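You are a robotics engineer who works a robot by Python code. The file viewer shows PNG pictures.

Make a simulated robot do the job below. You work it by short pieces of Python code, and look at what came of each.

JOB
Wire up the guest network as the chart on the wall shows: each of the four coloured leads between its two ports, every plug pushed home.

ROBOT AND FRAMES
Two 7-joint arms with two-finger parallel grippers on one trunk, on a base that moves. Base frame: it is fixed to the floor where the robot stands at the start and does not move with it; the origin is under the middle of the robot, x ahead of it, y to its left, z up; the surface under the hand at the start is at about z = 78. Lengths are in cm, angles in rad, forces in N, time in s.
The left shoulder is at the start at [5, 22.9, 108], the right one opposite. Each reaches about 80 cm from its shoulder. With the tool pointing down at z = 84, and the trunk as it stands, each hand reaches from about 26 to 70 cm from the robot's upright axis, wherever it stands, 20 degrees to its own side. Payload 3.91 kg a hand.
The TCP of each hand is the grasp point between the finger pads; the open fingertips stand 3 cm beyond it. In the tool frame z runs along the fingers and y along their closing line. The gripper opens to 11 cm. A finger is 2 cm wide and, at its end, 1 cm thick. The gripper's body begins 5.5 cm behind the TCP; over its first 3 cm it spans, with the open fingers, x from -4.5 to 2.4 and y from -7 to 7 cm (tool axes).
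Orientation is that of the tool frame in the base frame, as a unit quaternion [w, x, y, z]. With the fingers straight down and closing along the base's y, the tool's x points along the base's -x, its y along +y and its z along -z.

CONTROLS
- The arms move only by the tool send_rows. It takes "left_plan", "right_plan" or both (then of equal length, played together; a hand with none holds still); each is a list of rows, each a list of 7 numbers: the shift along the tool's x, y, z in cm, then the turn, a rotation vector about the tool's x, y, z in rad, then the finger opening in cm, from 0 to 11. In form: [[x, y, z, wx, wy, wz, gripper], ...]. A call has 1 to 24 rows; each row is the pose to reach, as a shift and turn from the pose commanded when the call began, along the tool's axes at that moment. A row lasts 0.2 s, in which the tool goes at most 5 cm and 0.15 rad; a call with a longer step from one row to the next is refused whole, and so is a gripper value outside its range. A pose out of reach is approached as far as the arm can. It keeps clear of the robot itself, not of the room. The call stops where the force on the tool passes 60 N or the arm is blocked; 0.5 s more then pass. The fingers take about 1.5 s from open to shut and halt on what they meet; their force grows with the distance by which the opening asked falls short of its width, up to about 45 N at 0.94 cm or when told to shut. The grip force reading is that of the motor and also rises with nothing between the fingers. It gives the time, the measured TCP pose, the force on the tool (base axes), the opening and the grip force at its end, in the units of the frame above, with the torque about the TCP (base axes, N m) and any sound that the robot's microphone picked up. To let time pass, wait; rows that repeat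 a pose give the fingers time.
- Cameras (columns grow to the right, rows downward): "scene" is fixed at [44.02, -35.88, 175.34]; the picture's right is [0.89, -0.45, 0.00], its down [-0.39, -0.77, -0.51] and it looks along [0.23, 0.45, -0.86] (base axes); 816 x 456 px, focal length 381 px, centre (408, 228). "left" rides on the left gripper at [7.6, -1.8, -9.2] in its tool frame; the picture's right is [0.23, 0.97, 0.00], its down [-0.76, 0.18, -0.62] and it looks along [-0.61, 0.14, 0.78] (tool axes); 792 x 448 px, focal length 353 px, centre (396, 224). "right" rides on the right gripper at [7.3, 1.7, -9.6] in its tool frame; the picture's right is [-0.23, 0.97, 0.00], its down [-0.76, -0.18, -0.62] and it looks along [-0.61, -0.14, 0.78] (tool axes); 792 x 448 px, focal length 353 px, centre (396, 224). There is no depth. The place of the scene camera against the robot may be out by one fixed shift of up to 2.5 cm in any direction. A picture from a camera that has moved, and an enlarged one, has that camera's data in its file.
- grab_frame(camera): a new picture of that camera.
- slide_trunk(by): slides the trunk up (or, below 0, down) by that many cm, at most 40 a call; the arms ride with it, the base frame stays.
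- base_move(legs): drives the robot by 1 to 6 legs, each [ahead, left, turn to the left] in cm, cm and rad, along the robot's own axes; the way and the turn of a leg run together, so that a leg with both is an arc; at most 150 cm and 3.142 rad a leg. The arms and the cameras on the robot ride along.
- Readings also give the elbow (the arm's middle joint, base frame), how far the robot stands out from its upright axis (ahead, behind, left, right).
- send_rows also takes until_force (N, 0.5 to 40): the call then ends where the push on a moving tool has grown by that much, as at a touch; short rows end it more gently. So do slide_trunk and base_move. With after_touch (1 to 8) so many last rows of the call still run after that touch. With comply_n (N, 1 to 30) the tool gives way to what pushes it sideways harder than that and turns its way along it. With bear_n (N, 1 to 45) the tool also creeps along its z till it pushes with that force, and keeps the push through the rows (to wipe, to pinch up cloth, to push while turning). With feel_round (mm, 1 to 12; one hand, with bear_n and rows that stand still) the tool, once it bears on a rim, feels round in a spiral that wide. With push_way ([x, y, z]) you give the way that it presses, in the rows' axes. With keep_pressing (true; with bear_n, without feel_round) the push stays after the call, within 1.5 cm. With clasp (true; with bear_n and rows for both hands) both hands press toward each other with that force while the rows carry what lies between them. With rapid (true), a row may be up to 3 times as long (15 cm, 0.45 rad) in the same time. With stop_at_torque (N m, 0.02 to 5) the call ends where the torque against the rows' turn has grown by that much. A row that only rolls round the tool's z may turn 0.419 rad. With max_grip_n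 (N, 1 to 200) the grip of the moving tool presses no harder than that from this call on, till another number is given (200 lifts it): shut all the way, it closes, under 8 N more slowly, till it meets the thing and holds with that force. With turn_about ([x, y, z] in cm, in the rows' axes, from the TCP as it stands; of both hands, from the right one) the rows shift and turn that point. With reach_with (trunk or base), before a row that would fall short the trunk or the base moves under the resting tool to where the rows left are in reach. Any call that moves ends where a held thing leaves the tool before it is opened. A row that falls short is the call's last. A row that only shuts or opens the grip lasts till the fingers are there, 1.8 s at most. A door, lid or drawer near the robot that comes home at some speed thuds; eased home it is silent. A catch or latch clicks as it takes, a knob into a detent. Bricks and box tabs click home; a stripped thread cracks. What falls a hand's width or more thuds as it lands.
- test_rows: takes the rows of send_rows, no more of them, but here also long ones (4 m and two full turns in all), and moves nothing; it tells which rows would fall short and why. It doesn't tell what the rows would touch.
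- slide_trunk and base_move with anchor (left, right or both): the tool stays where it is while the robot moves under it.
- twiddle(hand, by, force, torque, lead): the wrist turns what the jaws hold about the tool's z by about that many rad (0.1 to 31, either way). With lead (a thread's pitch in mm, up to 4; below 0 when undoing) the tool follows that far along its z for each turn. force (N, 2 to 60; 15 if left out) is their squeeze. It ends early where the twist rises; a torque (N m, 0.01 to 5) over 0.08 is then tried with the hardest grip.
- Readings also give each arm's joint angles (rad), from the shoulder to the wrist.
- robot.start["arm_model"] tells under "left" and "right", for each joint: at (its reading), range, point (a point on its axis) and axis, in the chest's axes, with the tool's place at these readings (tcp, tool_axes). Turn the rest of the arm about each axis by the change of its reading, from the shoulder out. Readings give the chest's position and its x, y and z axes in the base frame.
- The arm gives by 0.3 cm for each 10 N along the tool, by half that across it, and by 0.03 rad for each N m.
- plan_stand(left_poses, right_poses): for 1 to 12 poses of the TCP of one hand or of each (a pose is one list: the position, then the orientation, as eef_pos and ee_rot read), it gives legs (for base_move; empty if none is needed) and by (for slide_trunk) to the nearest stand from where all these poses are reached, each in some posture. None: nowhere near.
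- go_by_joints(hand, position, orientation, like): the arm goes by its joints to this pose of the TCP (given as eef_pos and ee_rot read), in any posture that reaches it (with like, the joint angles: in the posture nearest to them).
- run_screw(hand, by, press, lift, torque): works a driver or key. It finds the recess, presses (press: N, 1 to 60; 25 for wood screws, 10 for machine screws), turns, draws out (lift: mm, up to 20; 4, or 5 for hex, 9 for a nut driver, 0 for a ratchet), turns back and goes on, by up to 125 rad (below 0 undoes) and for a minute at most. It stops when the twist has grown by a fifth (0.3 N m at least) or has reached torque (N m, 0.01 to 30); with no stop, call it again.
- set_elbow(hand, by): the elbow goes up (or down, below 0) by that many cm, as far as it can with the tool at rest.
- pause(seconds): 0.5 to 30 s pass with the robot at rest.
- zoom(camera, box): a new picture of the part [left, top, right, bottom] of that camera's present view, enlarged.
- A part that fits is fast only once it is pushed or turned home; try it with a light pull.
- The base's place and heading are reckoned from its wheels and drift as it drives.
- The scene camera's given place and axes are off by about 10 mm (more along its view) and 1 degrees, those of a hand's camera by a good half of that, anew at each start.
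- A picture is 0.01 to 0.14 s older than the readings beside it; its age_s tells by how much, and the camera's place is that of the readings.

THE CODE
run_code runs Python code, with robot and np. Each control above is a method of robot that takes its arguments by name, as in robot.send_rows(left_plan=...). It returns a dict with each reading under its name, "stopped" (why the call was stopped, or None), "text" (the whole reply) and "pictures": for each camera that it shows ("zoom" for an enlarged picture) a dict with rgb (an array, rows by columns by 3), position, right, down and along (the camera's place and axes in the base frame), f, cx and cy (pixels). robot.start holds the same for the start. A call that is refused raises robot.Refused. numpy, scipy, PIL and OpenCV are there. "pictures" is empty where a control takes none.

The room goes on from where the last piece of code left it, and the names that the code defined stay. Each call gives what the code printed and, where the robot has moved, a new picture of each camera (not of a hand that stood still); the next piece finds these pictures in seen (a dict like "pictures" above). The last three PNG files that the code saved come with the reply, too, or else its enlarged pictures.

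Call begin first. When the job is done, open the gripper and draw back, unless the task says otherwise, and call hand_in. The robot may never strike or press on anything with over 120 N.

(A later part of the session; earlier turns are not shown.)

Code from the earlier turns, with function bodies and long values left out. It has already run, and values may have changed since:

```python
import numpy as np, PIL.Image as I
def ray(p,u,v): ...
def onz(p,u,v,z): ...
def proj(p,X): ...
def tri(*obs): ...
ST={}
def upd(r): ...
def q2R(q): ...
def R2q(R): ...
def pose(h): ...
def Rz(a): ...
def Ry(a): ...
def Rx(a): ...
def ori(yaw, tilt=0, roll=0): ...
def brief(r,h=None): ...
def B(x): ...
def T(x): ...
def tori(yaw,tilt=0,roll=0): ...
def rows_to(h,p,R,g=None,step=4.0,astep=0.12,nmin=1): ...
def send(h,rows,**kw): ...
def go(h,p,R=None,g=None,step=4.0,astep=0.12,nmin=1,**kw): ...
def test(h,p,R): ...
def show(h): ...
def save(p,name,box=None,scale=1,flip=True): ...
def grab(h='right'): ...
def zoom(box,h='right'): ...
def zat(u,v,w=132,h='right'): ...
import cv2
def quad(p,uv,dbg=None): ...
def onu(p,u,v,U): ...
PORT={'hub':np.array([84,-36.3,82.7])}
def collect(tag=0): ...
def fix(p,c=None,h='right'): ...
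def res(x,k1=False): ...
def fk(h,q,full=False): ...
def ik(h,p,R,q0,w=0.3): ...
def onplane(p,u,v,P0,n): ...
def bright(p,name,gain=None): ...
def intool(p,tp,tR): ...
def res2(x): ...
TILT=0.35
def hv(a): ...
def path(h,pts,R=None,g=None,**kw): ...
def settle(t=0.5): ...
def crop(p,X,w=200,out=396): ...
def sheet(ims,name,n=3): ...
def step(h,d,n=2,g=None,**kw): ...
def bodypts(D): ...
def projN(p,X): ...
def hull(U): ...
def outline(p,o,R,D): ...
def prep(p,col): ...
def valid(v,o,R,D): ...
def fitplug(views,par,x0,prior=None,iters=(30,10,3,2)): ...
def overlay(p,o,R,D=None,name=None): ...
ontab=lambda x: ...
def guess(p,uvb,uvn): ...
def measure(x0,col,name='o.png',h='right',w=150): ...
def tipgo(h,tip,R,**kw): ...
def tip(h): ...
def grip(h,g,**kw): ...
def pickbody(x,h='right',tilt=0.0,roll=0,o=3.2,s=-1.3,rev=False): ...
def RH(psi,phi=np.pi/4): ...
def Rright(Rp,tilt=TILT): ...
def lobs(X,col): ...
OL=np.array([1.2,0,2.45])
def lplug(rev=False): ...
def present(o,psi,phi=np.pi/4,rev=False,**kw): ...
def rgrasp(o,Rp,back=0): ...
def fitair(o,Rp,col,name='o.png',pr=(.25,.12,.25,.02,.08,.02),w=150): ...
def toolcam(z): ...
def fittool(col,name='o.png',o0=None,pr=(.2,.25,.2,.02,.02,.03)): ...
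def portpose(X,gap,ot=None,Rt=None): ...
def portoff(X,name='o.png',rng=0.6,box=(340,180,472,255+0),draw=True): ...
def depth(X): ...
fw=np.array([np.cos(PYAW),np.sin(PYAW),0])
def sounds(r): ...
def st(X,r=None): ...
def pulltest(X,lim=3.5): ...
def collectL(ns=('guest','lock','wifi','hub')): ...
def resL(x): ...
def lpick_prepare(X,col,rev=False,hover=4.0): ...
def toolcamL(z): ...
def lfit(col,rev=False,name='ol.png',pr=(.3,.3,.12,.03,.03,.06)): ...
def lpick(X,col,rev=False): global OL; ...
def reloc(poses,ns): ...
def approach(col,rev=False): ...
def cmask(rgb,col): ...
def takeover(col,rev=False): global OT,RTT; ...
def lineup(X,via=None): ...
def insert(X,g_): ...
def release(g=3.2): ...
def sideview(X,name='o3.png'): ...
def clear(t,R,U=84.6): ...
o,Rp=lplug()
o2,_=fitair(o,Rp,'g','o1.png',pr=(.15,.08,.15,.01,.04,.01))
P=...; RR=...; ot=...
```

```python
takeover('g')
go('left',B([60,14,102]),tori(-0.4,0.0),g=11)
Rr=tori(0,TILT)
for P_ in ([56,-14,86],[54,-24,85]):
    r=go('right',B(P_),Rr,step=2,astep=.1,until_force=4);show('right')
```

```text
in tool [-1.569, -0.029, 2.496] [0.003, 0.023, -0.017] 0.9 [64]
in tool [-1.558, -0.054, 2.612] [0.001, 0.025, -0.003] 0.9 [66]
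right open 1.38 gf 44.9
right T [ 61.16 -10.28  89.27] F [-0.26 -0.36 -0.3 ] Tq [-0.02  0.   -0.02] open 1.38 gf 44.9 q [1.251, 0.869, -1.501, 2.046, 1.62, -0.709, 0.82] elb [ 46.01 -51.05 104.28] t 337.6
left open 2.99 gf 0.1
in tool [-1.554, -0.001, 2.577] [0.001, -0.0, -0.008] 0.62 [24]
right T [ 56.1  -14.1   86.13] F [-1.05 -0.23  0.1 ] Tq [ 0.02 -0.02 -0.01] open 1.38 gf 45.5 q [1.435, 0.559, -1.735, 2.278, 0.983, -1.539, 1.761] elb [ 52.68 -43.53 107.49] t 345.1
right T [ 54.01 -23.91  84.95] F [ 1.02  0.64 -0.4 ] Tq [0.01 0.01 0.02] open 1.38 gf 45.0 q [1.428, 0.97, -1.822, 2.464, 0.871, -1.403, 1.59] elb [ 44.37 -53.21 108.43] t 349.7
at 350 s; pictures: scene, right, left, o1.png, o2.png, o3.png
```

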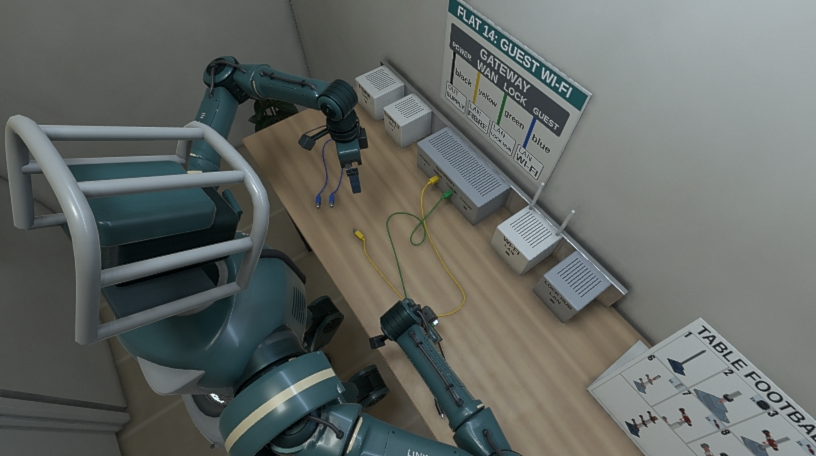

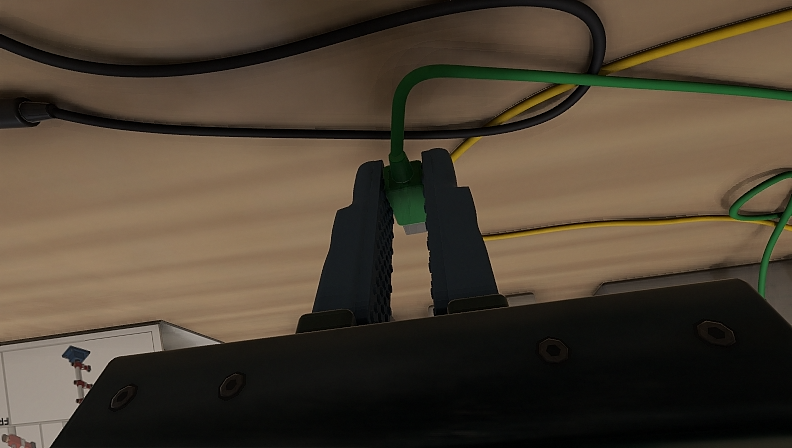

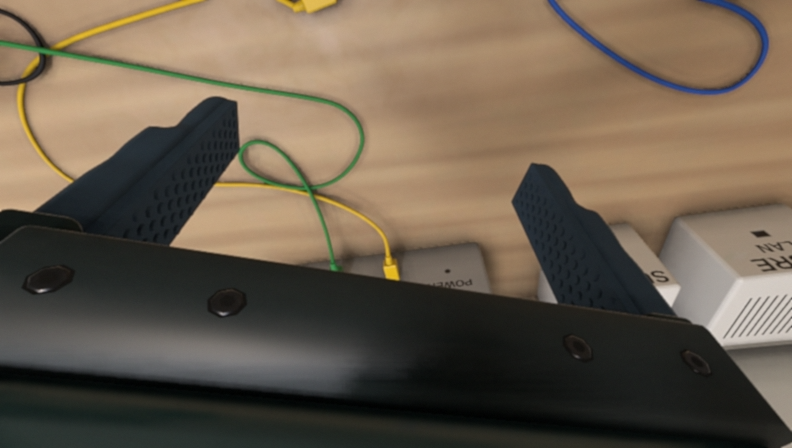

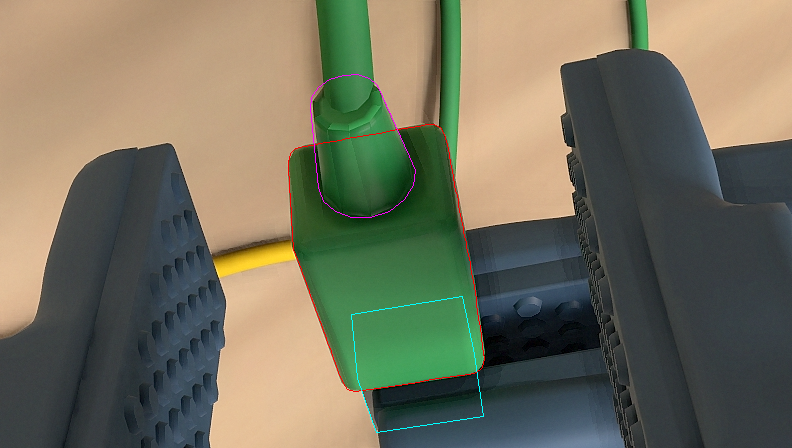

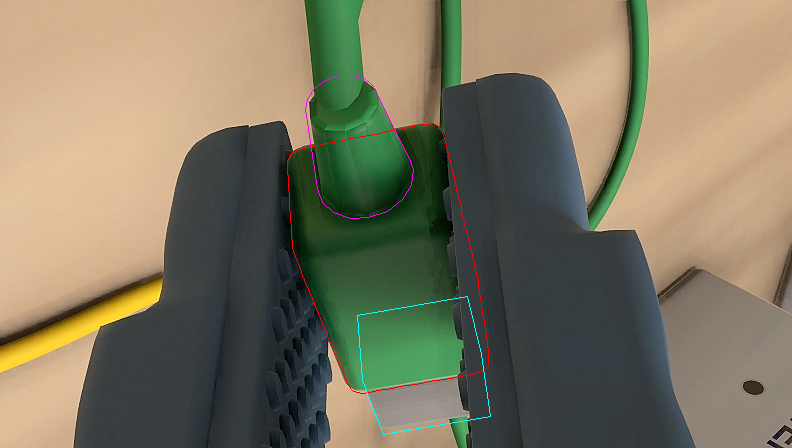

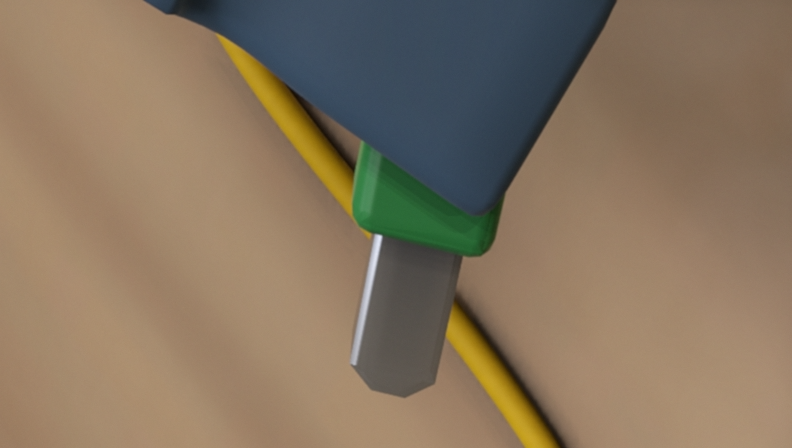

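```python
for P_ in ([57,-37,86],[70,-38,87]):
    r=go('right',B(P_),Rr,step=2,astep=.1,until_force=4);show('right')
    if r['stopped']: break
go('left',B([62,2,100]),tori(-0.6,0.1),g=11)
```

```text
right T [ 57.05 -37.25  86.2 ] F [-0.11  0.53 -0.4 ] Tq [0.   0.03 0.  ] open 1.37 gf 44.6 q [1.471, 1.452, -1.773, 2.344, 1.054, -1.159, 1.005] elb [ 30.97 -59.38 110.61] t 355.5
right T [ 69.9  -37.72  86.89] F [-0.02 -0.1   0.3 ] Tq [0.02 0.03 0.  ] open 1.37 gf 45.0 q [1.48, 1.141, -1.677, 1.876, 1.218, -1.155, 0.815] elb [ 40.22 -56.16 110.06] t 361.1
at 362 s; pictures: scene, right, left
```

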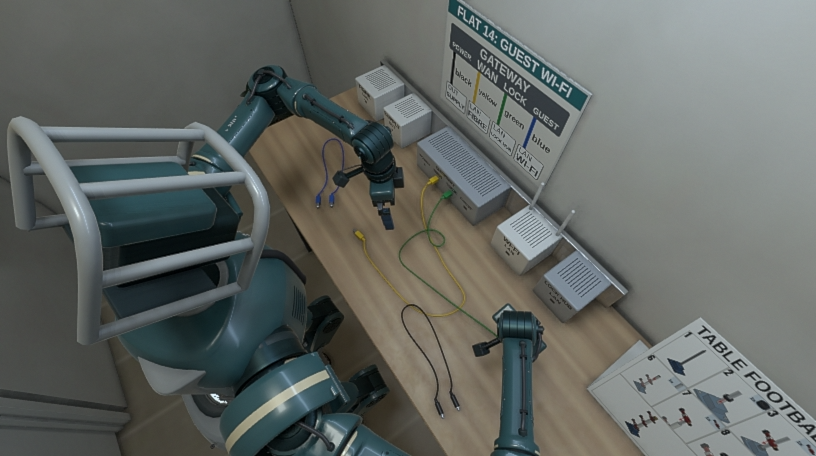

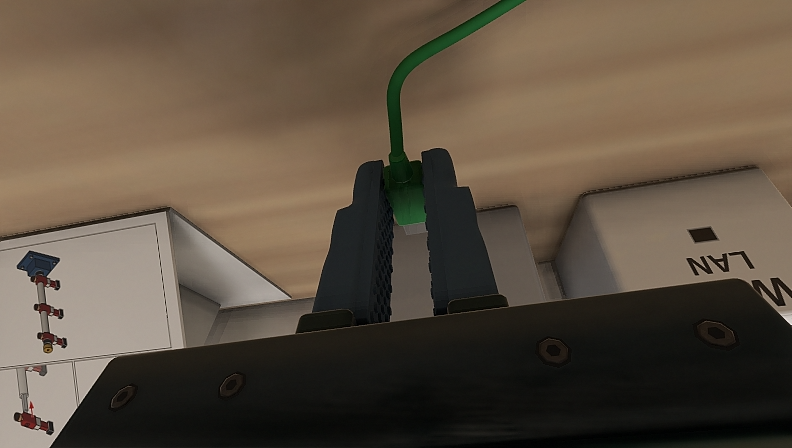

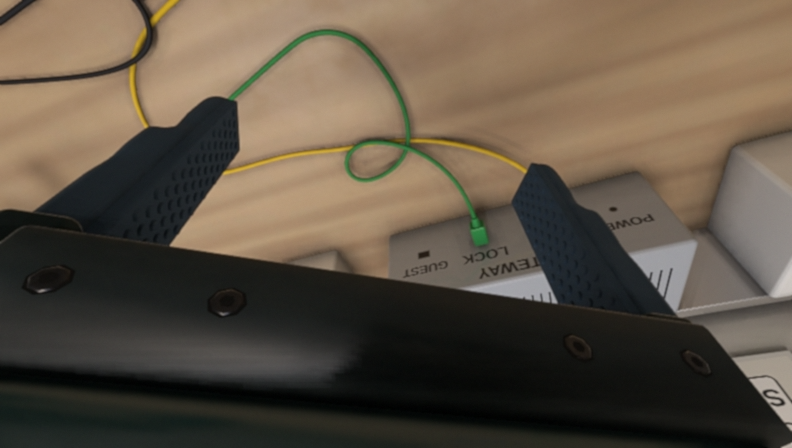

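```python
def lineup(X,up=5,back=4):
    P,R=portpose(X,2.5)
    go('right',P+B([-back,0,up]),R,step=2.5,astep=.1);go('right',P,R,step=1.5);settle()
    gap,a,b=portoff(X,'o1.png')
    if max(abs(a),abs(b))>.55: print('large offset');return
    step('right',fw*(gap-1.3)+[0,a,b],3);settle()
    gap,a,b=portoff(X,'o2.png');show('right');return gap,a,b
X=PORT['hub'];g_=lineup(X,2,3)
go('left',B([70,-14,89]),tori(-1.0,0.65),g=8);sideview(X)
```

```text
gap 2.57 port left -0.14 up 0.19 score 120 | by pose: left 0.04 up 0.18 | ang [0.005, -0.002, 0.001]
gap 1.07 port left -0.05 up 0.04 score 120 | by pose: left 0.21 up -0.14 | ang [0.005, -0.002, 0.001]
right T [ 78.39 -36.44  84.89] F [ 0.02 -0.51 -0.1 ] Tq [ 0.01  0.01 -0.06] open 1.37 gf 45.1 q [1.504, 0.88, -1.744, 1.487, 1.314, -1.073, 0.709] elb [ 46.62 -51.23 109.74] t 366.3
at 368 s; pictures: scene, right, left, o1.png, o2.png, o3.png
```

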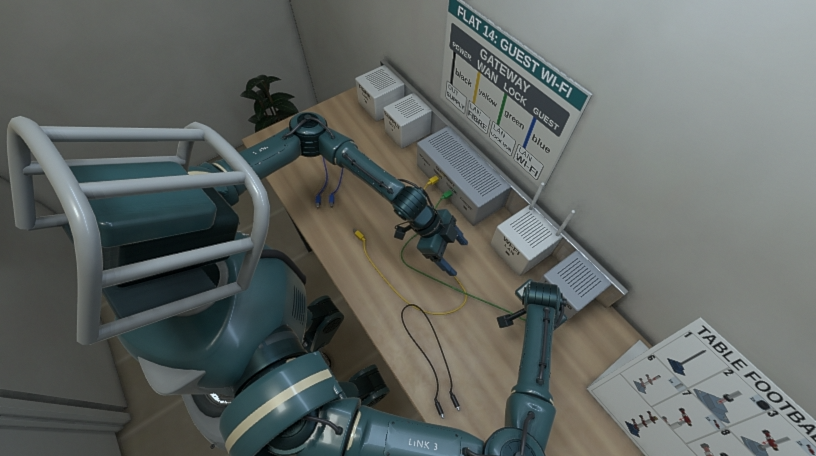

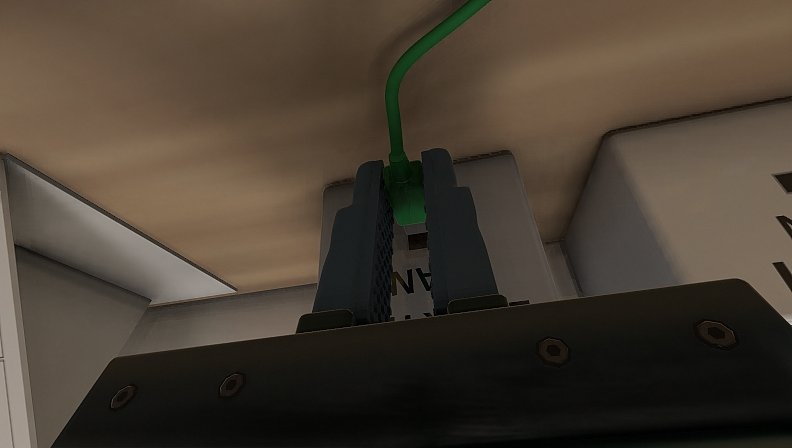

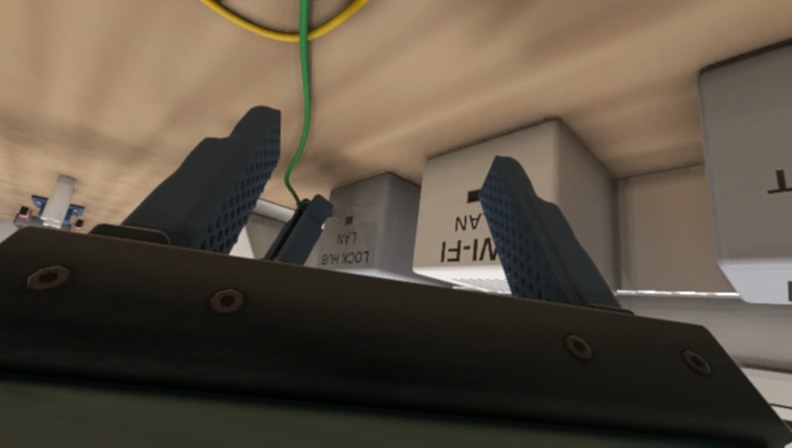

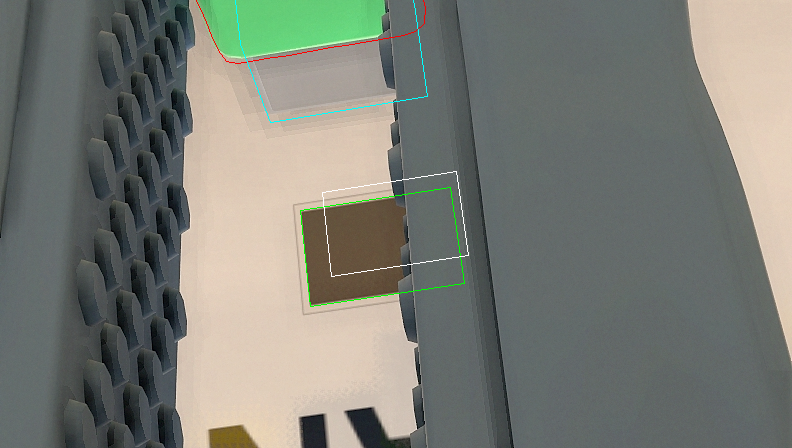

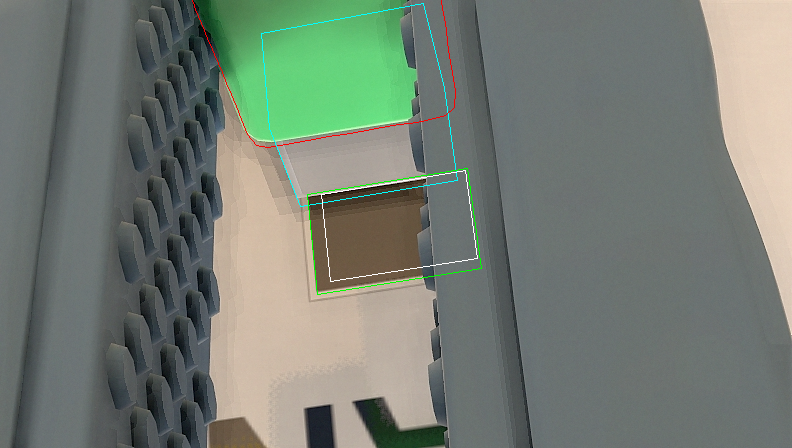

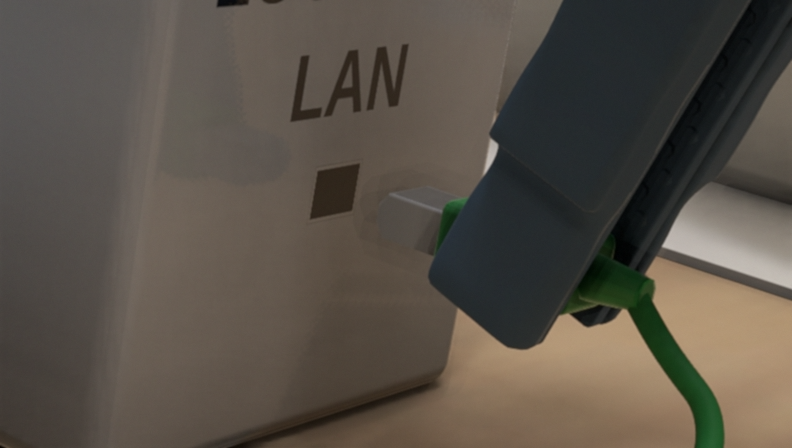

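```python
if insert(X,(1.2,-0.04,-0.01)):
    pulltest(X);release()
sideview(X)
```

```text
depth [-0.34 -0.13 -0.01] F [ 0.17  0.38 -0.3 ] []
depth [ 0.46 -0.37 -0.04] F [-2.83 -0.54 -0.2 ] []
depth [ 1.55 -0.27 -0.07] F [-9.52  0.08  0.8 ] ['heard: snap']
depth [ 1.56 -0.26 -0.07] F [-16.52  -1.17   1.1 ] []
snap ['heard: snap']
depth [ 1.56 -0.27 -0.06] F [-11.25  -0.54   1.2 ] []
depth [ 1.55 -0.27 -0.06] F [-5.72 -0.86  0.6 ] []
depth [ 1.55 -0.28 -0.06] F [-0.99 -0.44  0.2 ] []
depth [ 1.55 -0.27 -0.06] F [4.23 0.4  0.  ] []
depth [ 1.54 -0.27 -0.06] F [-2.57 -0.78  0.2 ] []
right open 3.16 gf 0.0
[]
[]
at 386 s; pictures: scene, right, o3.png
```

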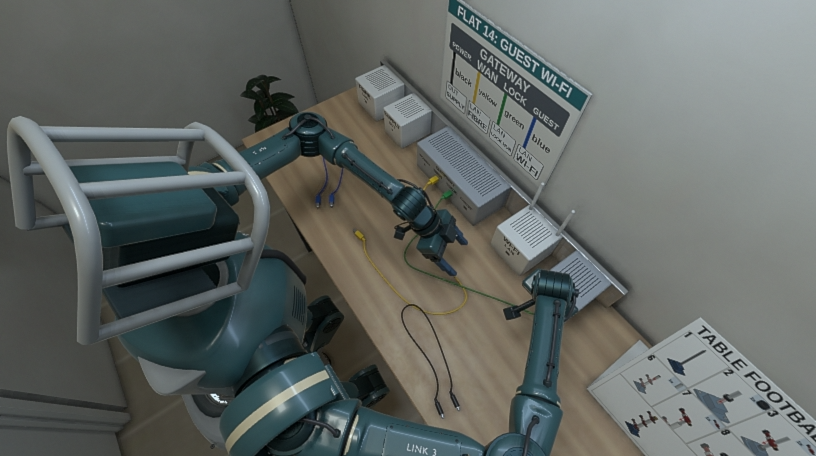

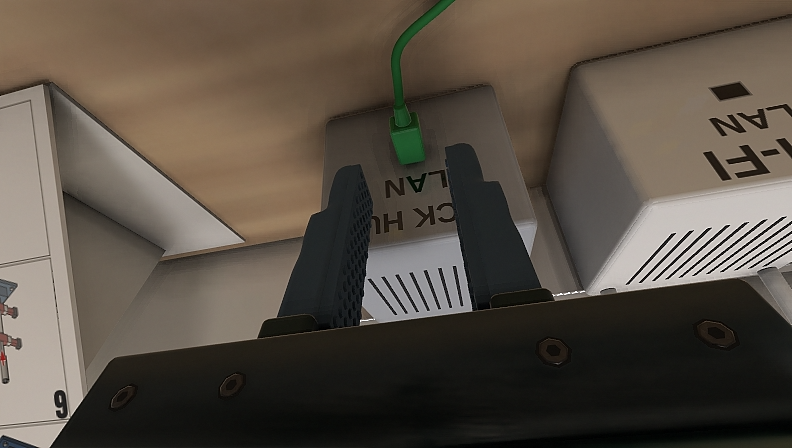

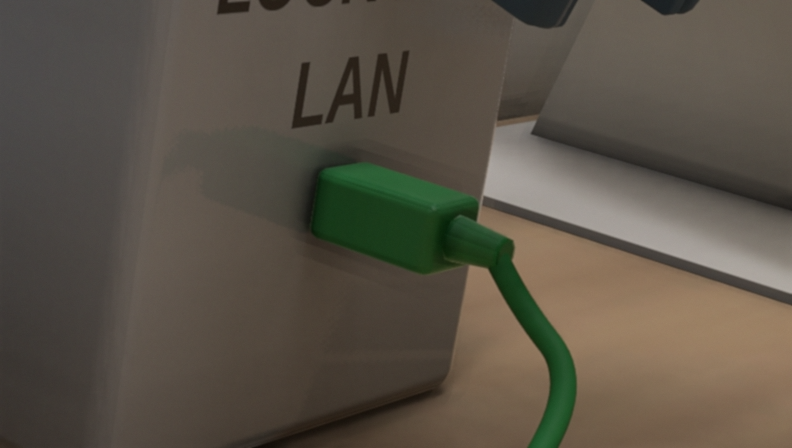

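```python
go('right',B([68,-35,96]),tori(0.1,0.35));go('right',B([58,-34,100]),tori(0.3,0.3),g=4)
go('left',B([62,5,96]),tori(-1.2,0.2),g=8);go('left',B([54,28,92]),tori(-1.9,0.0),g=8);settle();show('left')
```

```text
left T [53.92 27.84 92.09] F [0.21 0.07 0.  ] Tq [0.01 0.02 0.  ] open 7.99 gf 0.2 q [1.504, 1.459, -1.506, 2.241, 1.564, -1.576, -1.112] elb [ 31.17  47.54 111.03] t 392.7
at 393 s; pictures: scene, right, left
```

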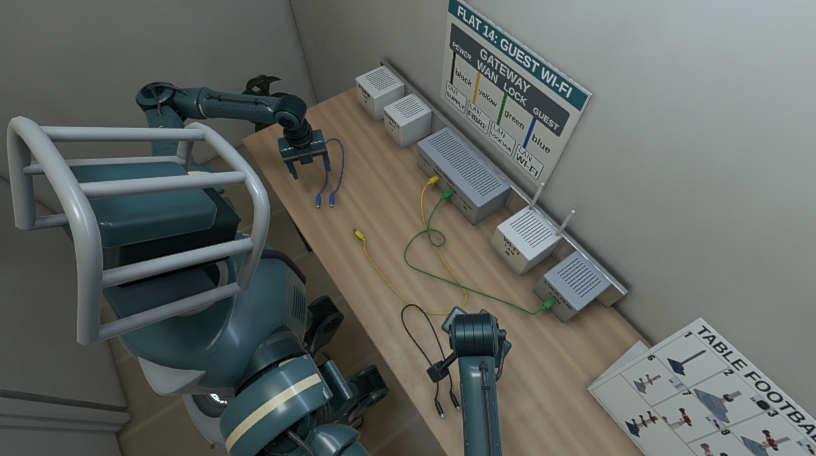

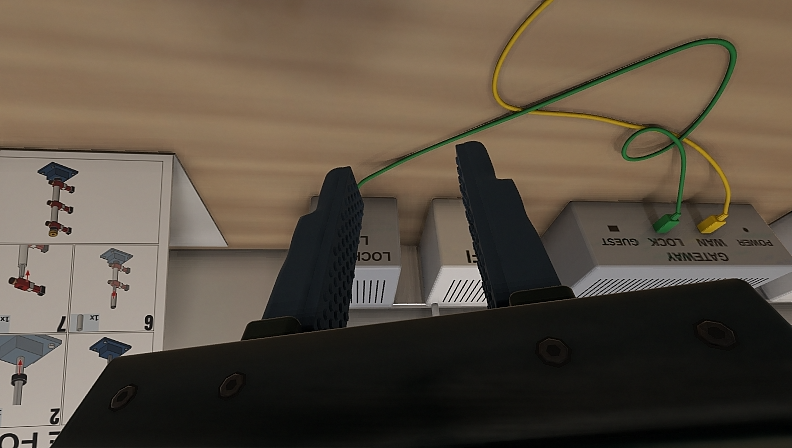

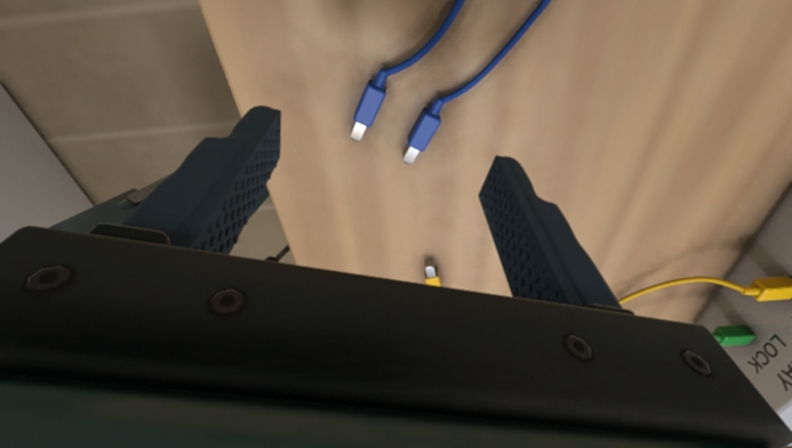

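```python
p=fix(grab('left'),h='left')
B1=measure(guess(p,(384,70),(356,139)),'b','o1.png',h='left',w=132);B2=measure(guess(p,(440,99),(408,162)),'b','o2.png',h='left',w=132)
B1=lpick_prepare(B1,'b');show('left')
```

```text
plug [51.832, 25.251, -2.115] 1.91 [95]
plug [55.201, 23.136, -2.131] 0.43 [61]
plug [51.977, 25.302, -2.128] 0.67 [97]
left T [51.77 25.   85.06] F [0.17 0.38 0.4 ] Tq [-0.01  0.01  0.01] open 3.24 gf 0.0 q [1.339, 1.414, -1.609, 2.316, 1.358, -1.401, -1.194] elb [ 32.4   47.28 109.7 ] t 394.8
at 395 s; pictures: scene, left, o1.png, o2.png, o.png
```

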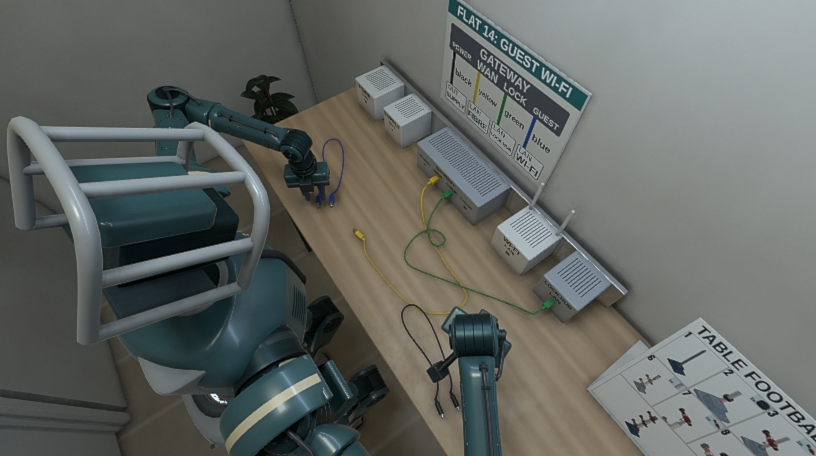

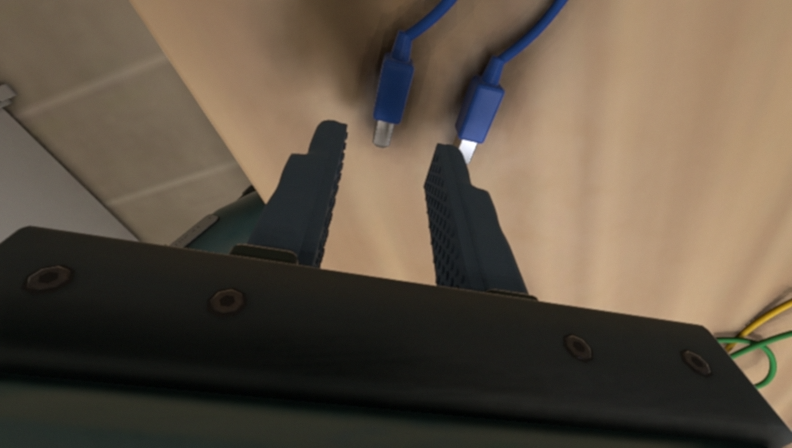

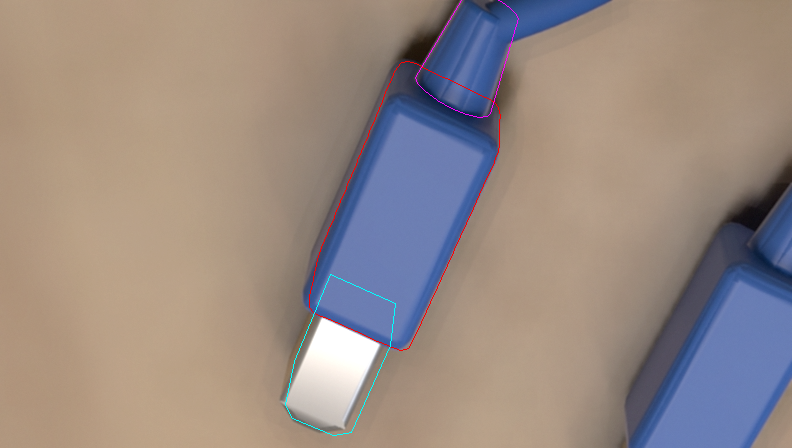

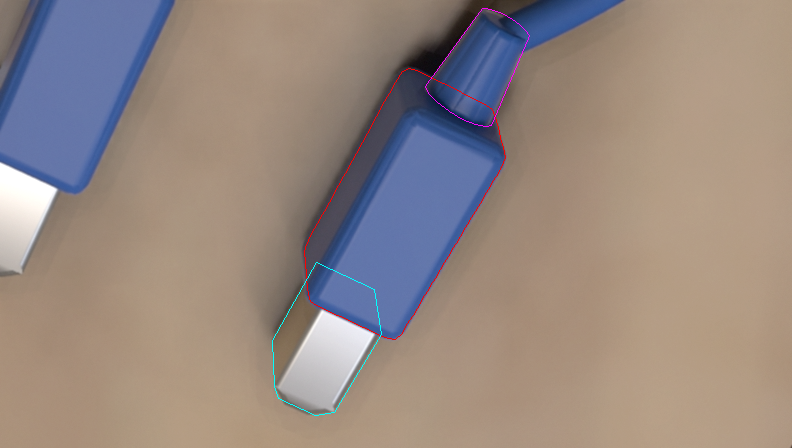

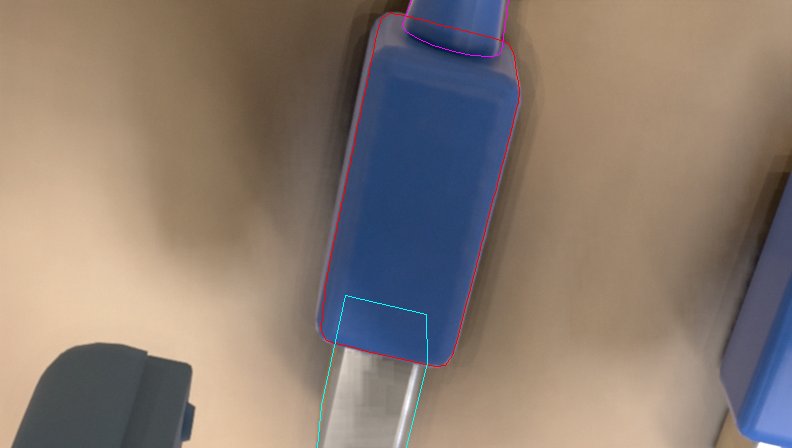

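```python
lpick(B1,'b')
if 0.55<ST['left_opening']<0.85:
    tipgo('left',[51,16,86],tori(-1.8,0),step=2.5);tipgo('left',[55,2,88],tori(-0.8,0,-0.3),step=2.5,astep=.1)
    present([63,-4,89],0.35,step=2.5,astep=.1);settle();show('left')
```

```text
tip [51.42 24.13 78.1 ] [51.32 24.24 78.25]
in left tool [1.03, -0.3, 2.74] [-0.012, -0.044, -0.009] 0.98 [105]
left open 0.68 gf 44.8
in left tool [1.21, 0.02, 2.56] [0.027, -0.015, 0.008] 0.6 [85]
left T [51.04 24.09 84.14] F [-0.13 -0.18 -0.3 ] Tq [-0.01  0.01 -0.01] open 0.68 gf 45.3 q [1.295, 1.398, -1.609, 2.34, 1.318, -1.386, -1.166] elb [ 32.61  47.23 109.05] t 400.9
left T [63.34 -2.01 91.06] F [-0.25  0.35 -0.9 ] Tq [ 0.01 -0.02  0.02] open 0.68 gf 45.2 q [1.194, 0.819, -1.37, 2.08, 1.302, -0.841, 1.585] elb [ 46.91  38.18 103.04] t 408.4
at 408 s; pictures: scene, left, ol1.png, ol2.png
```

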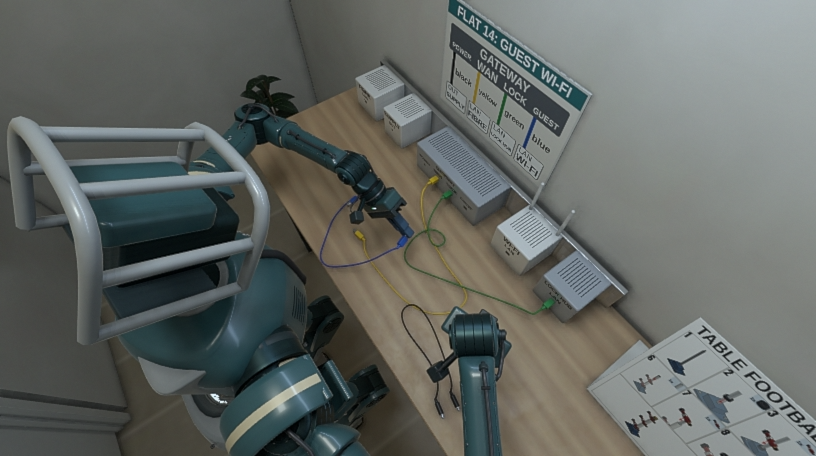

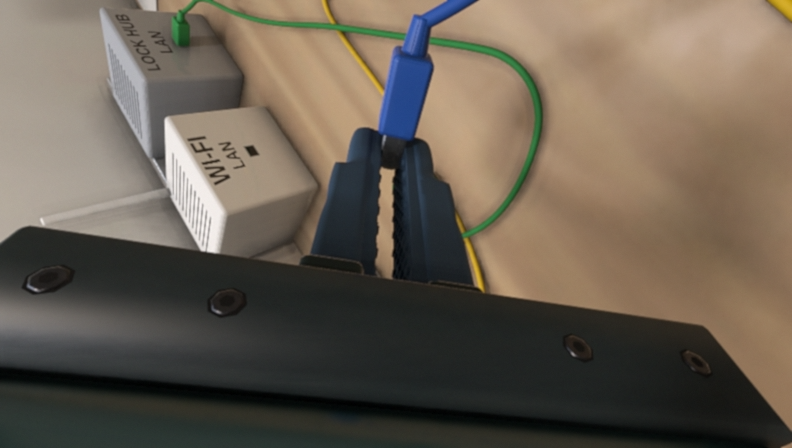

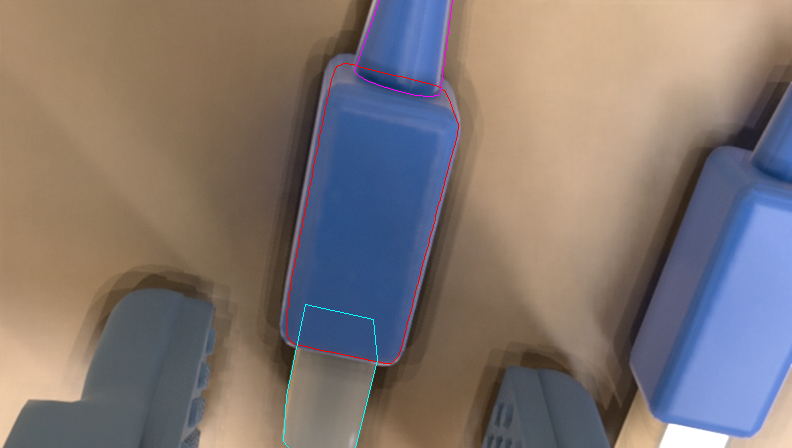

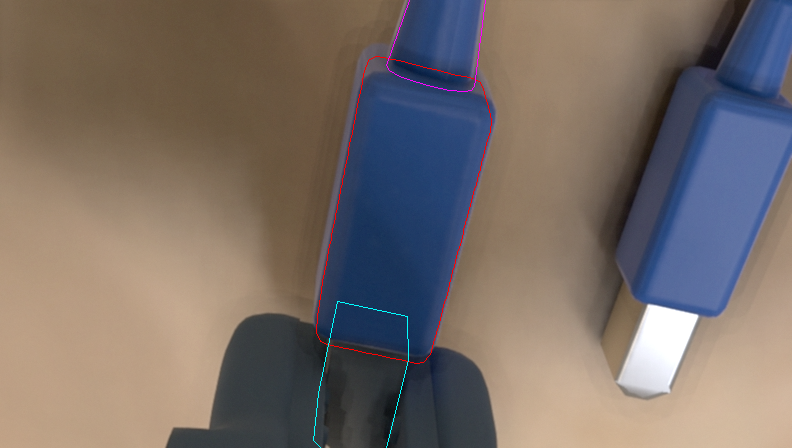

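```python
settle();show('left');show('right');print(OL)
def approach(col,rev=False):
    o,Rp=lplug(rev)
    P,RR=rgrasp(o,Rp,7);go('right',P,RR,g=3.6,step=3);P,RR=rgrasp(o,Rp,2.2);go('right',P,RR,step=1.5);settle()
    o,Rp=lplug(rev);o2,_=fitair(o,Rp,col,'o1.png',pr=(.15,.08,.15,.01,.04,.01))
    if np.linalg.norm(o2-o)>0.5: print('fit far off');return False
    P,RR=rgrasp((o+o2)/2-0.12*Rp[:,0],Rp,0);r=go('right',P,RR,step=.5,until_force=4);settle()
    if r['stopped']: return False
    ot,Rt=fittool(col,'o2.png',pr=(.2,.2,.2,.02,.04,.02));return ot
ot=approach('b');show('right')
```

```text
left T [63.35 -2.01 91.06] F [-0.12 -0.08 -0.3 ] Tq [ 0.01 -0.    0.03] open 0.68 gf 44.5 q [1.196, 0.819, -1.37, 2.08, 1.302, -0.841, 1.585] elb [ 46.91  38.18 103.04] t 408.9
right T [ 57.77 -34.13 100.01] F [0.49 0.53 0.6 ] Tq [-0.01  0.    0.  ] open 3.97 gf 0.1 q [1.756, 1.36, -1.501, 2.304, 1.583, -1.492, 0.653] elb [ 33.76 -58.76 113.02] t 408.9
[1.21 0.   2.56]
air [-0.024, 0.255, 0.143, -0.023, -0.006, 0.001] 1.0 [60]
in tool [-1.774, 0.11, 2.735] [-0.026, -0.01, -0.007] 2.05 [80]
right T [60.88 -6.24 90.6 ] F [-0.36  0.26  0.6 ] Tq [-0.02 -0.01 -0.01] open 3.54 gf 0.0 q [1.367, 0.75, -1.6, 2.039, 1.543, -0.656, 1.0] elb [ 49.11 -48.51 105.87] t 414.6
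at 415 s; pictures: scene, right, o1.png, o2.png
```

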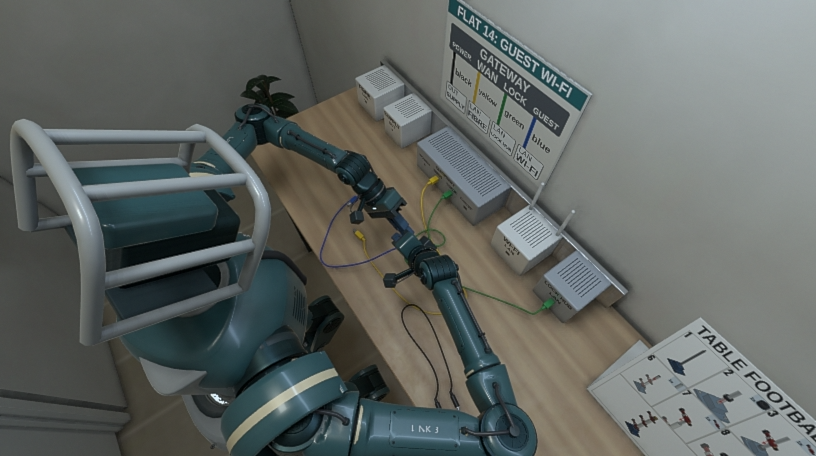

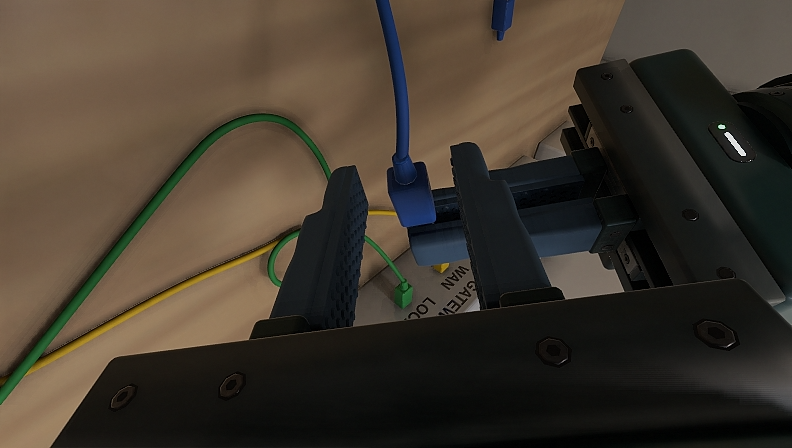

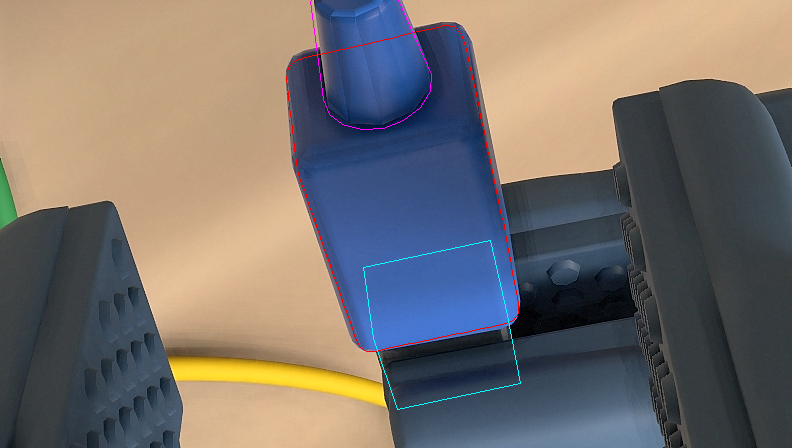

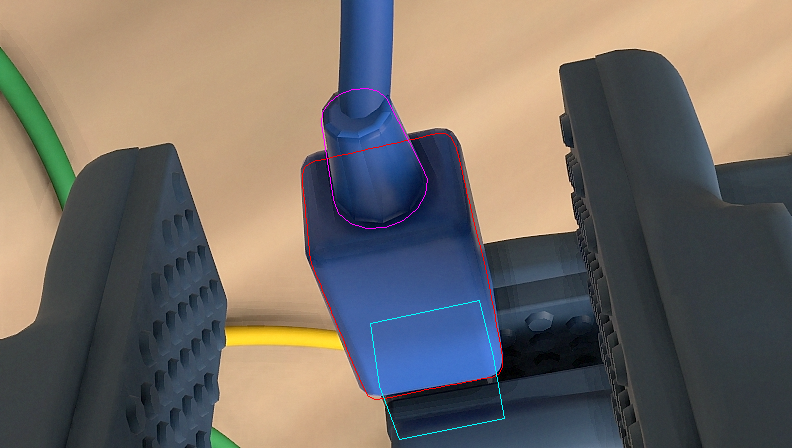

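```python
def cmask(rgb,col):
    a=cv2.GaussianBlur(rgb,(0,0),1.0).astype(float)+1;r,g,b=a[...,0],a[...,1],a[...,2]
    if col=='y': m=(b/g<0.5)&(r>35)
    if col=='g': m=(g/r>1.0)&(g/b>1.15)
    if col=='b': m=((b/g>1.5)&(b/r>1.3))|((b/g>1.1)&(r/g>0.92)&(b>r*0.98))
    m=cv2.morphologyEx(m.astype(np.uint8),cv2.MORPH_OPEN,np.ones((3,3),np.uint8))>0
    occ=(b>=r*0.95)&(~m)&(a.max(2)<85)
    occ=cv2.morphologyEx(occ.astype(np.uint8),cv2.MORPH_OPEN,np.ones((9,9),np.uint8))
    m=cv2.morphologyEx(m.astype(np.uint8),cv2.MORPH_CLOSE,np.ones((5,5),np.uint8))
    return m>0,cv2.dilate(occ,np.ones((13,13),np.uint8))>0
ot,Rt=fittool('b','o1.png',pr=(.2,.2,.2,.02,.04,.02))
if np.linalg.norm(ot-[-1.6,0.1,2.55])<0.3: takeover('b')
```

```text
in tool [-1.747, 0.09, 2.766] [-0.015, -0.006, -0.002] 1.27 [71]
in tool [-1.774, 0.096, 2.754] [-0.016, -0.01, -0.013] 1.17 [66]
in tool [-1.552, -0.017, 2.567] [-0.035, -0.002, 0.001] 1.22 [64]
right open 1.38 gf 44.9
right T [61.03 -6.   90.52] F [ 0.18 -0.13  0.9 ] Tq [ 0.02 -0.01 -0.02] open 1.38 gf 45.8 q [1.367, 0.744, -1.599, 2.032, 1.545, -0.656, 1.002] elb [ 49.39 -48.16 106.17] t 417.1
left open 2.97 gf 0.1
in tool [-1.555, -0.013, 2.552] [-0.002, -0.002, -0.002] 0.5 [25]
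at 419 s; pictures: scene, right, left, o1.png, o2.png, o3.png
```

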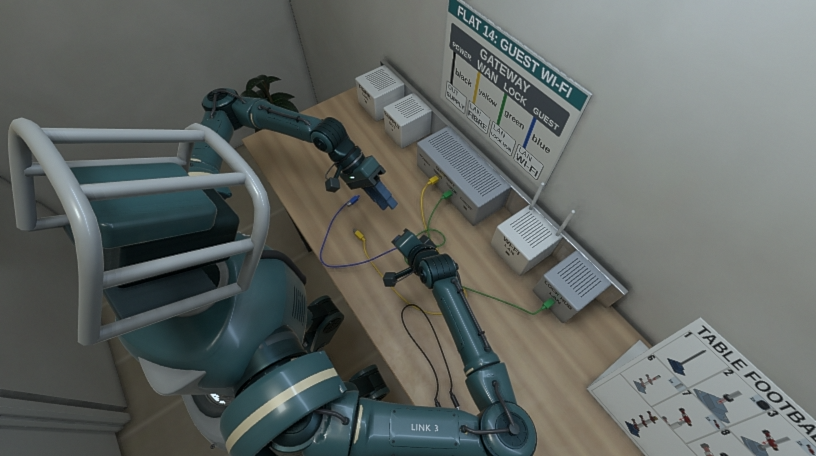

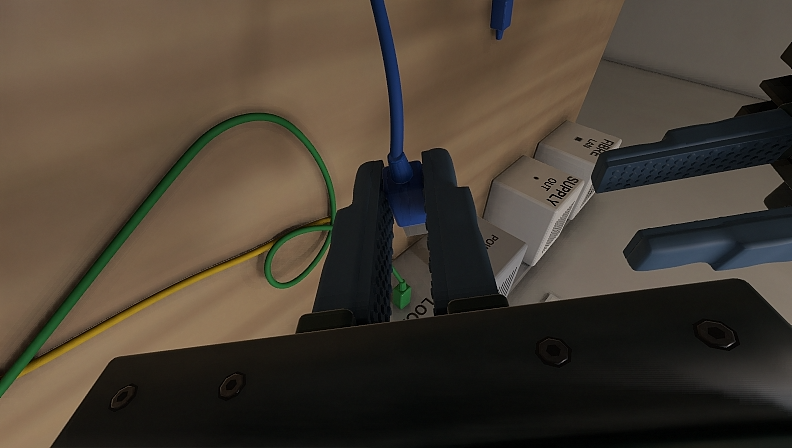

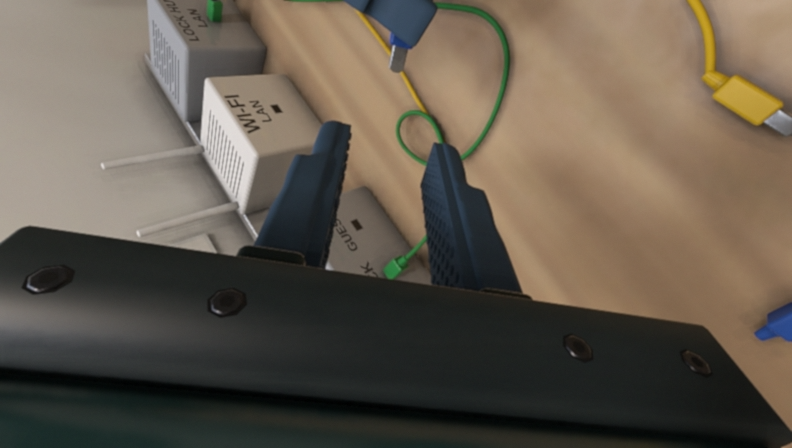

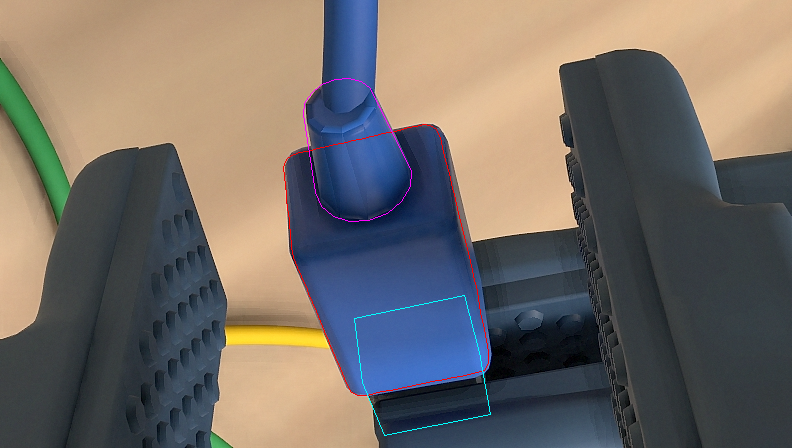

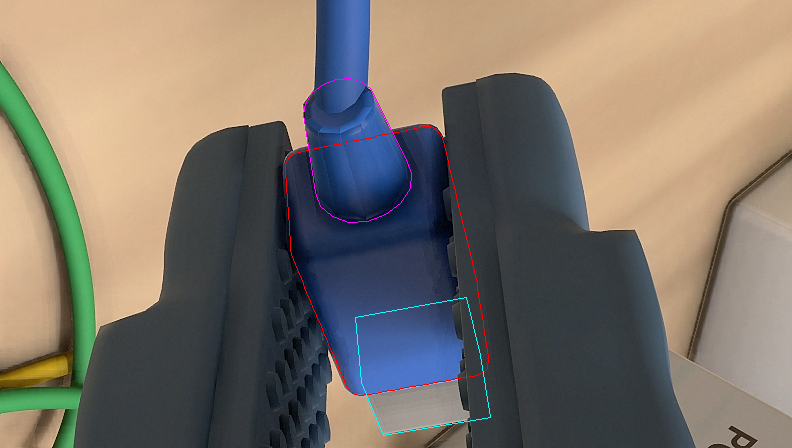

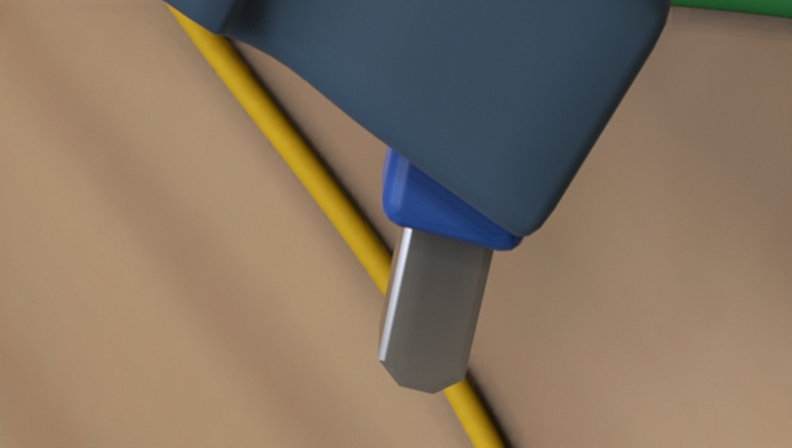

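```python
go('left',B([62,22,104]),tori(-0.4,0.0),g=11)
go('right',B([62,-10,102]),tori(0.1,TILT,0.2),step=2.5,astep=.1);go('right',B([70,-19,98]),tori(0,TILT),step=2,astep=.1)
X=PORT['wifi'];g_=lineup(X,4,3)
```

```text
gap 2.60 port left -0.09 up -0.25 score 120 | by pose: left -0.04 up -0.29 | ang [-0.004, -0.001, -0.004]
gap 1.29 port left 0.03 up 0.04 score 120 | by pose: left 0.00 up 0.01 | ang [-0.004, -0.001, -0.004]
right T [ 78.7  -20.59  84.57] F [-0.16  0.23  0.3 ] Tq [-0.01  0.01 -0.01] open 1.38 gf 45.0 q [1.531, 0.527, -1.806, 1.456, 1.253, -1.119, 1.052] elb [ 53.37 -43.2  110.06] t 430.5
at 430 s; pictures: scene, right, left, o1.png, o2.png
```

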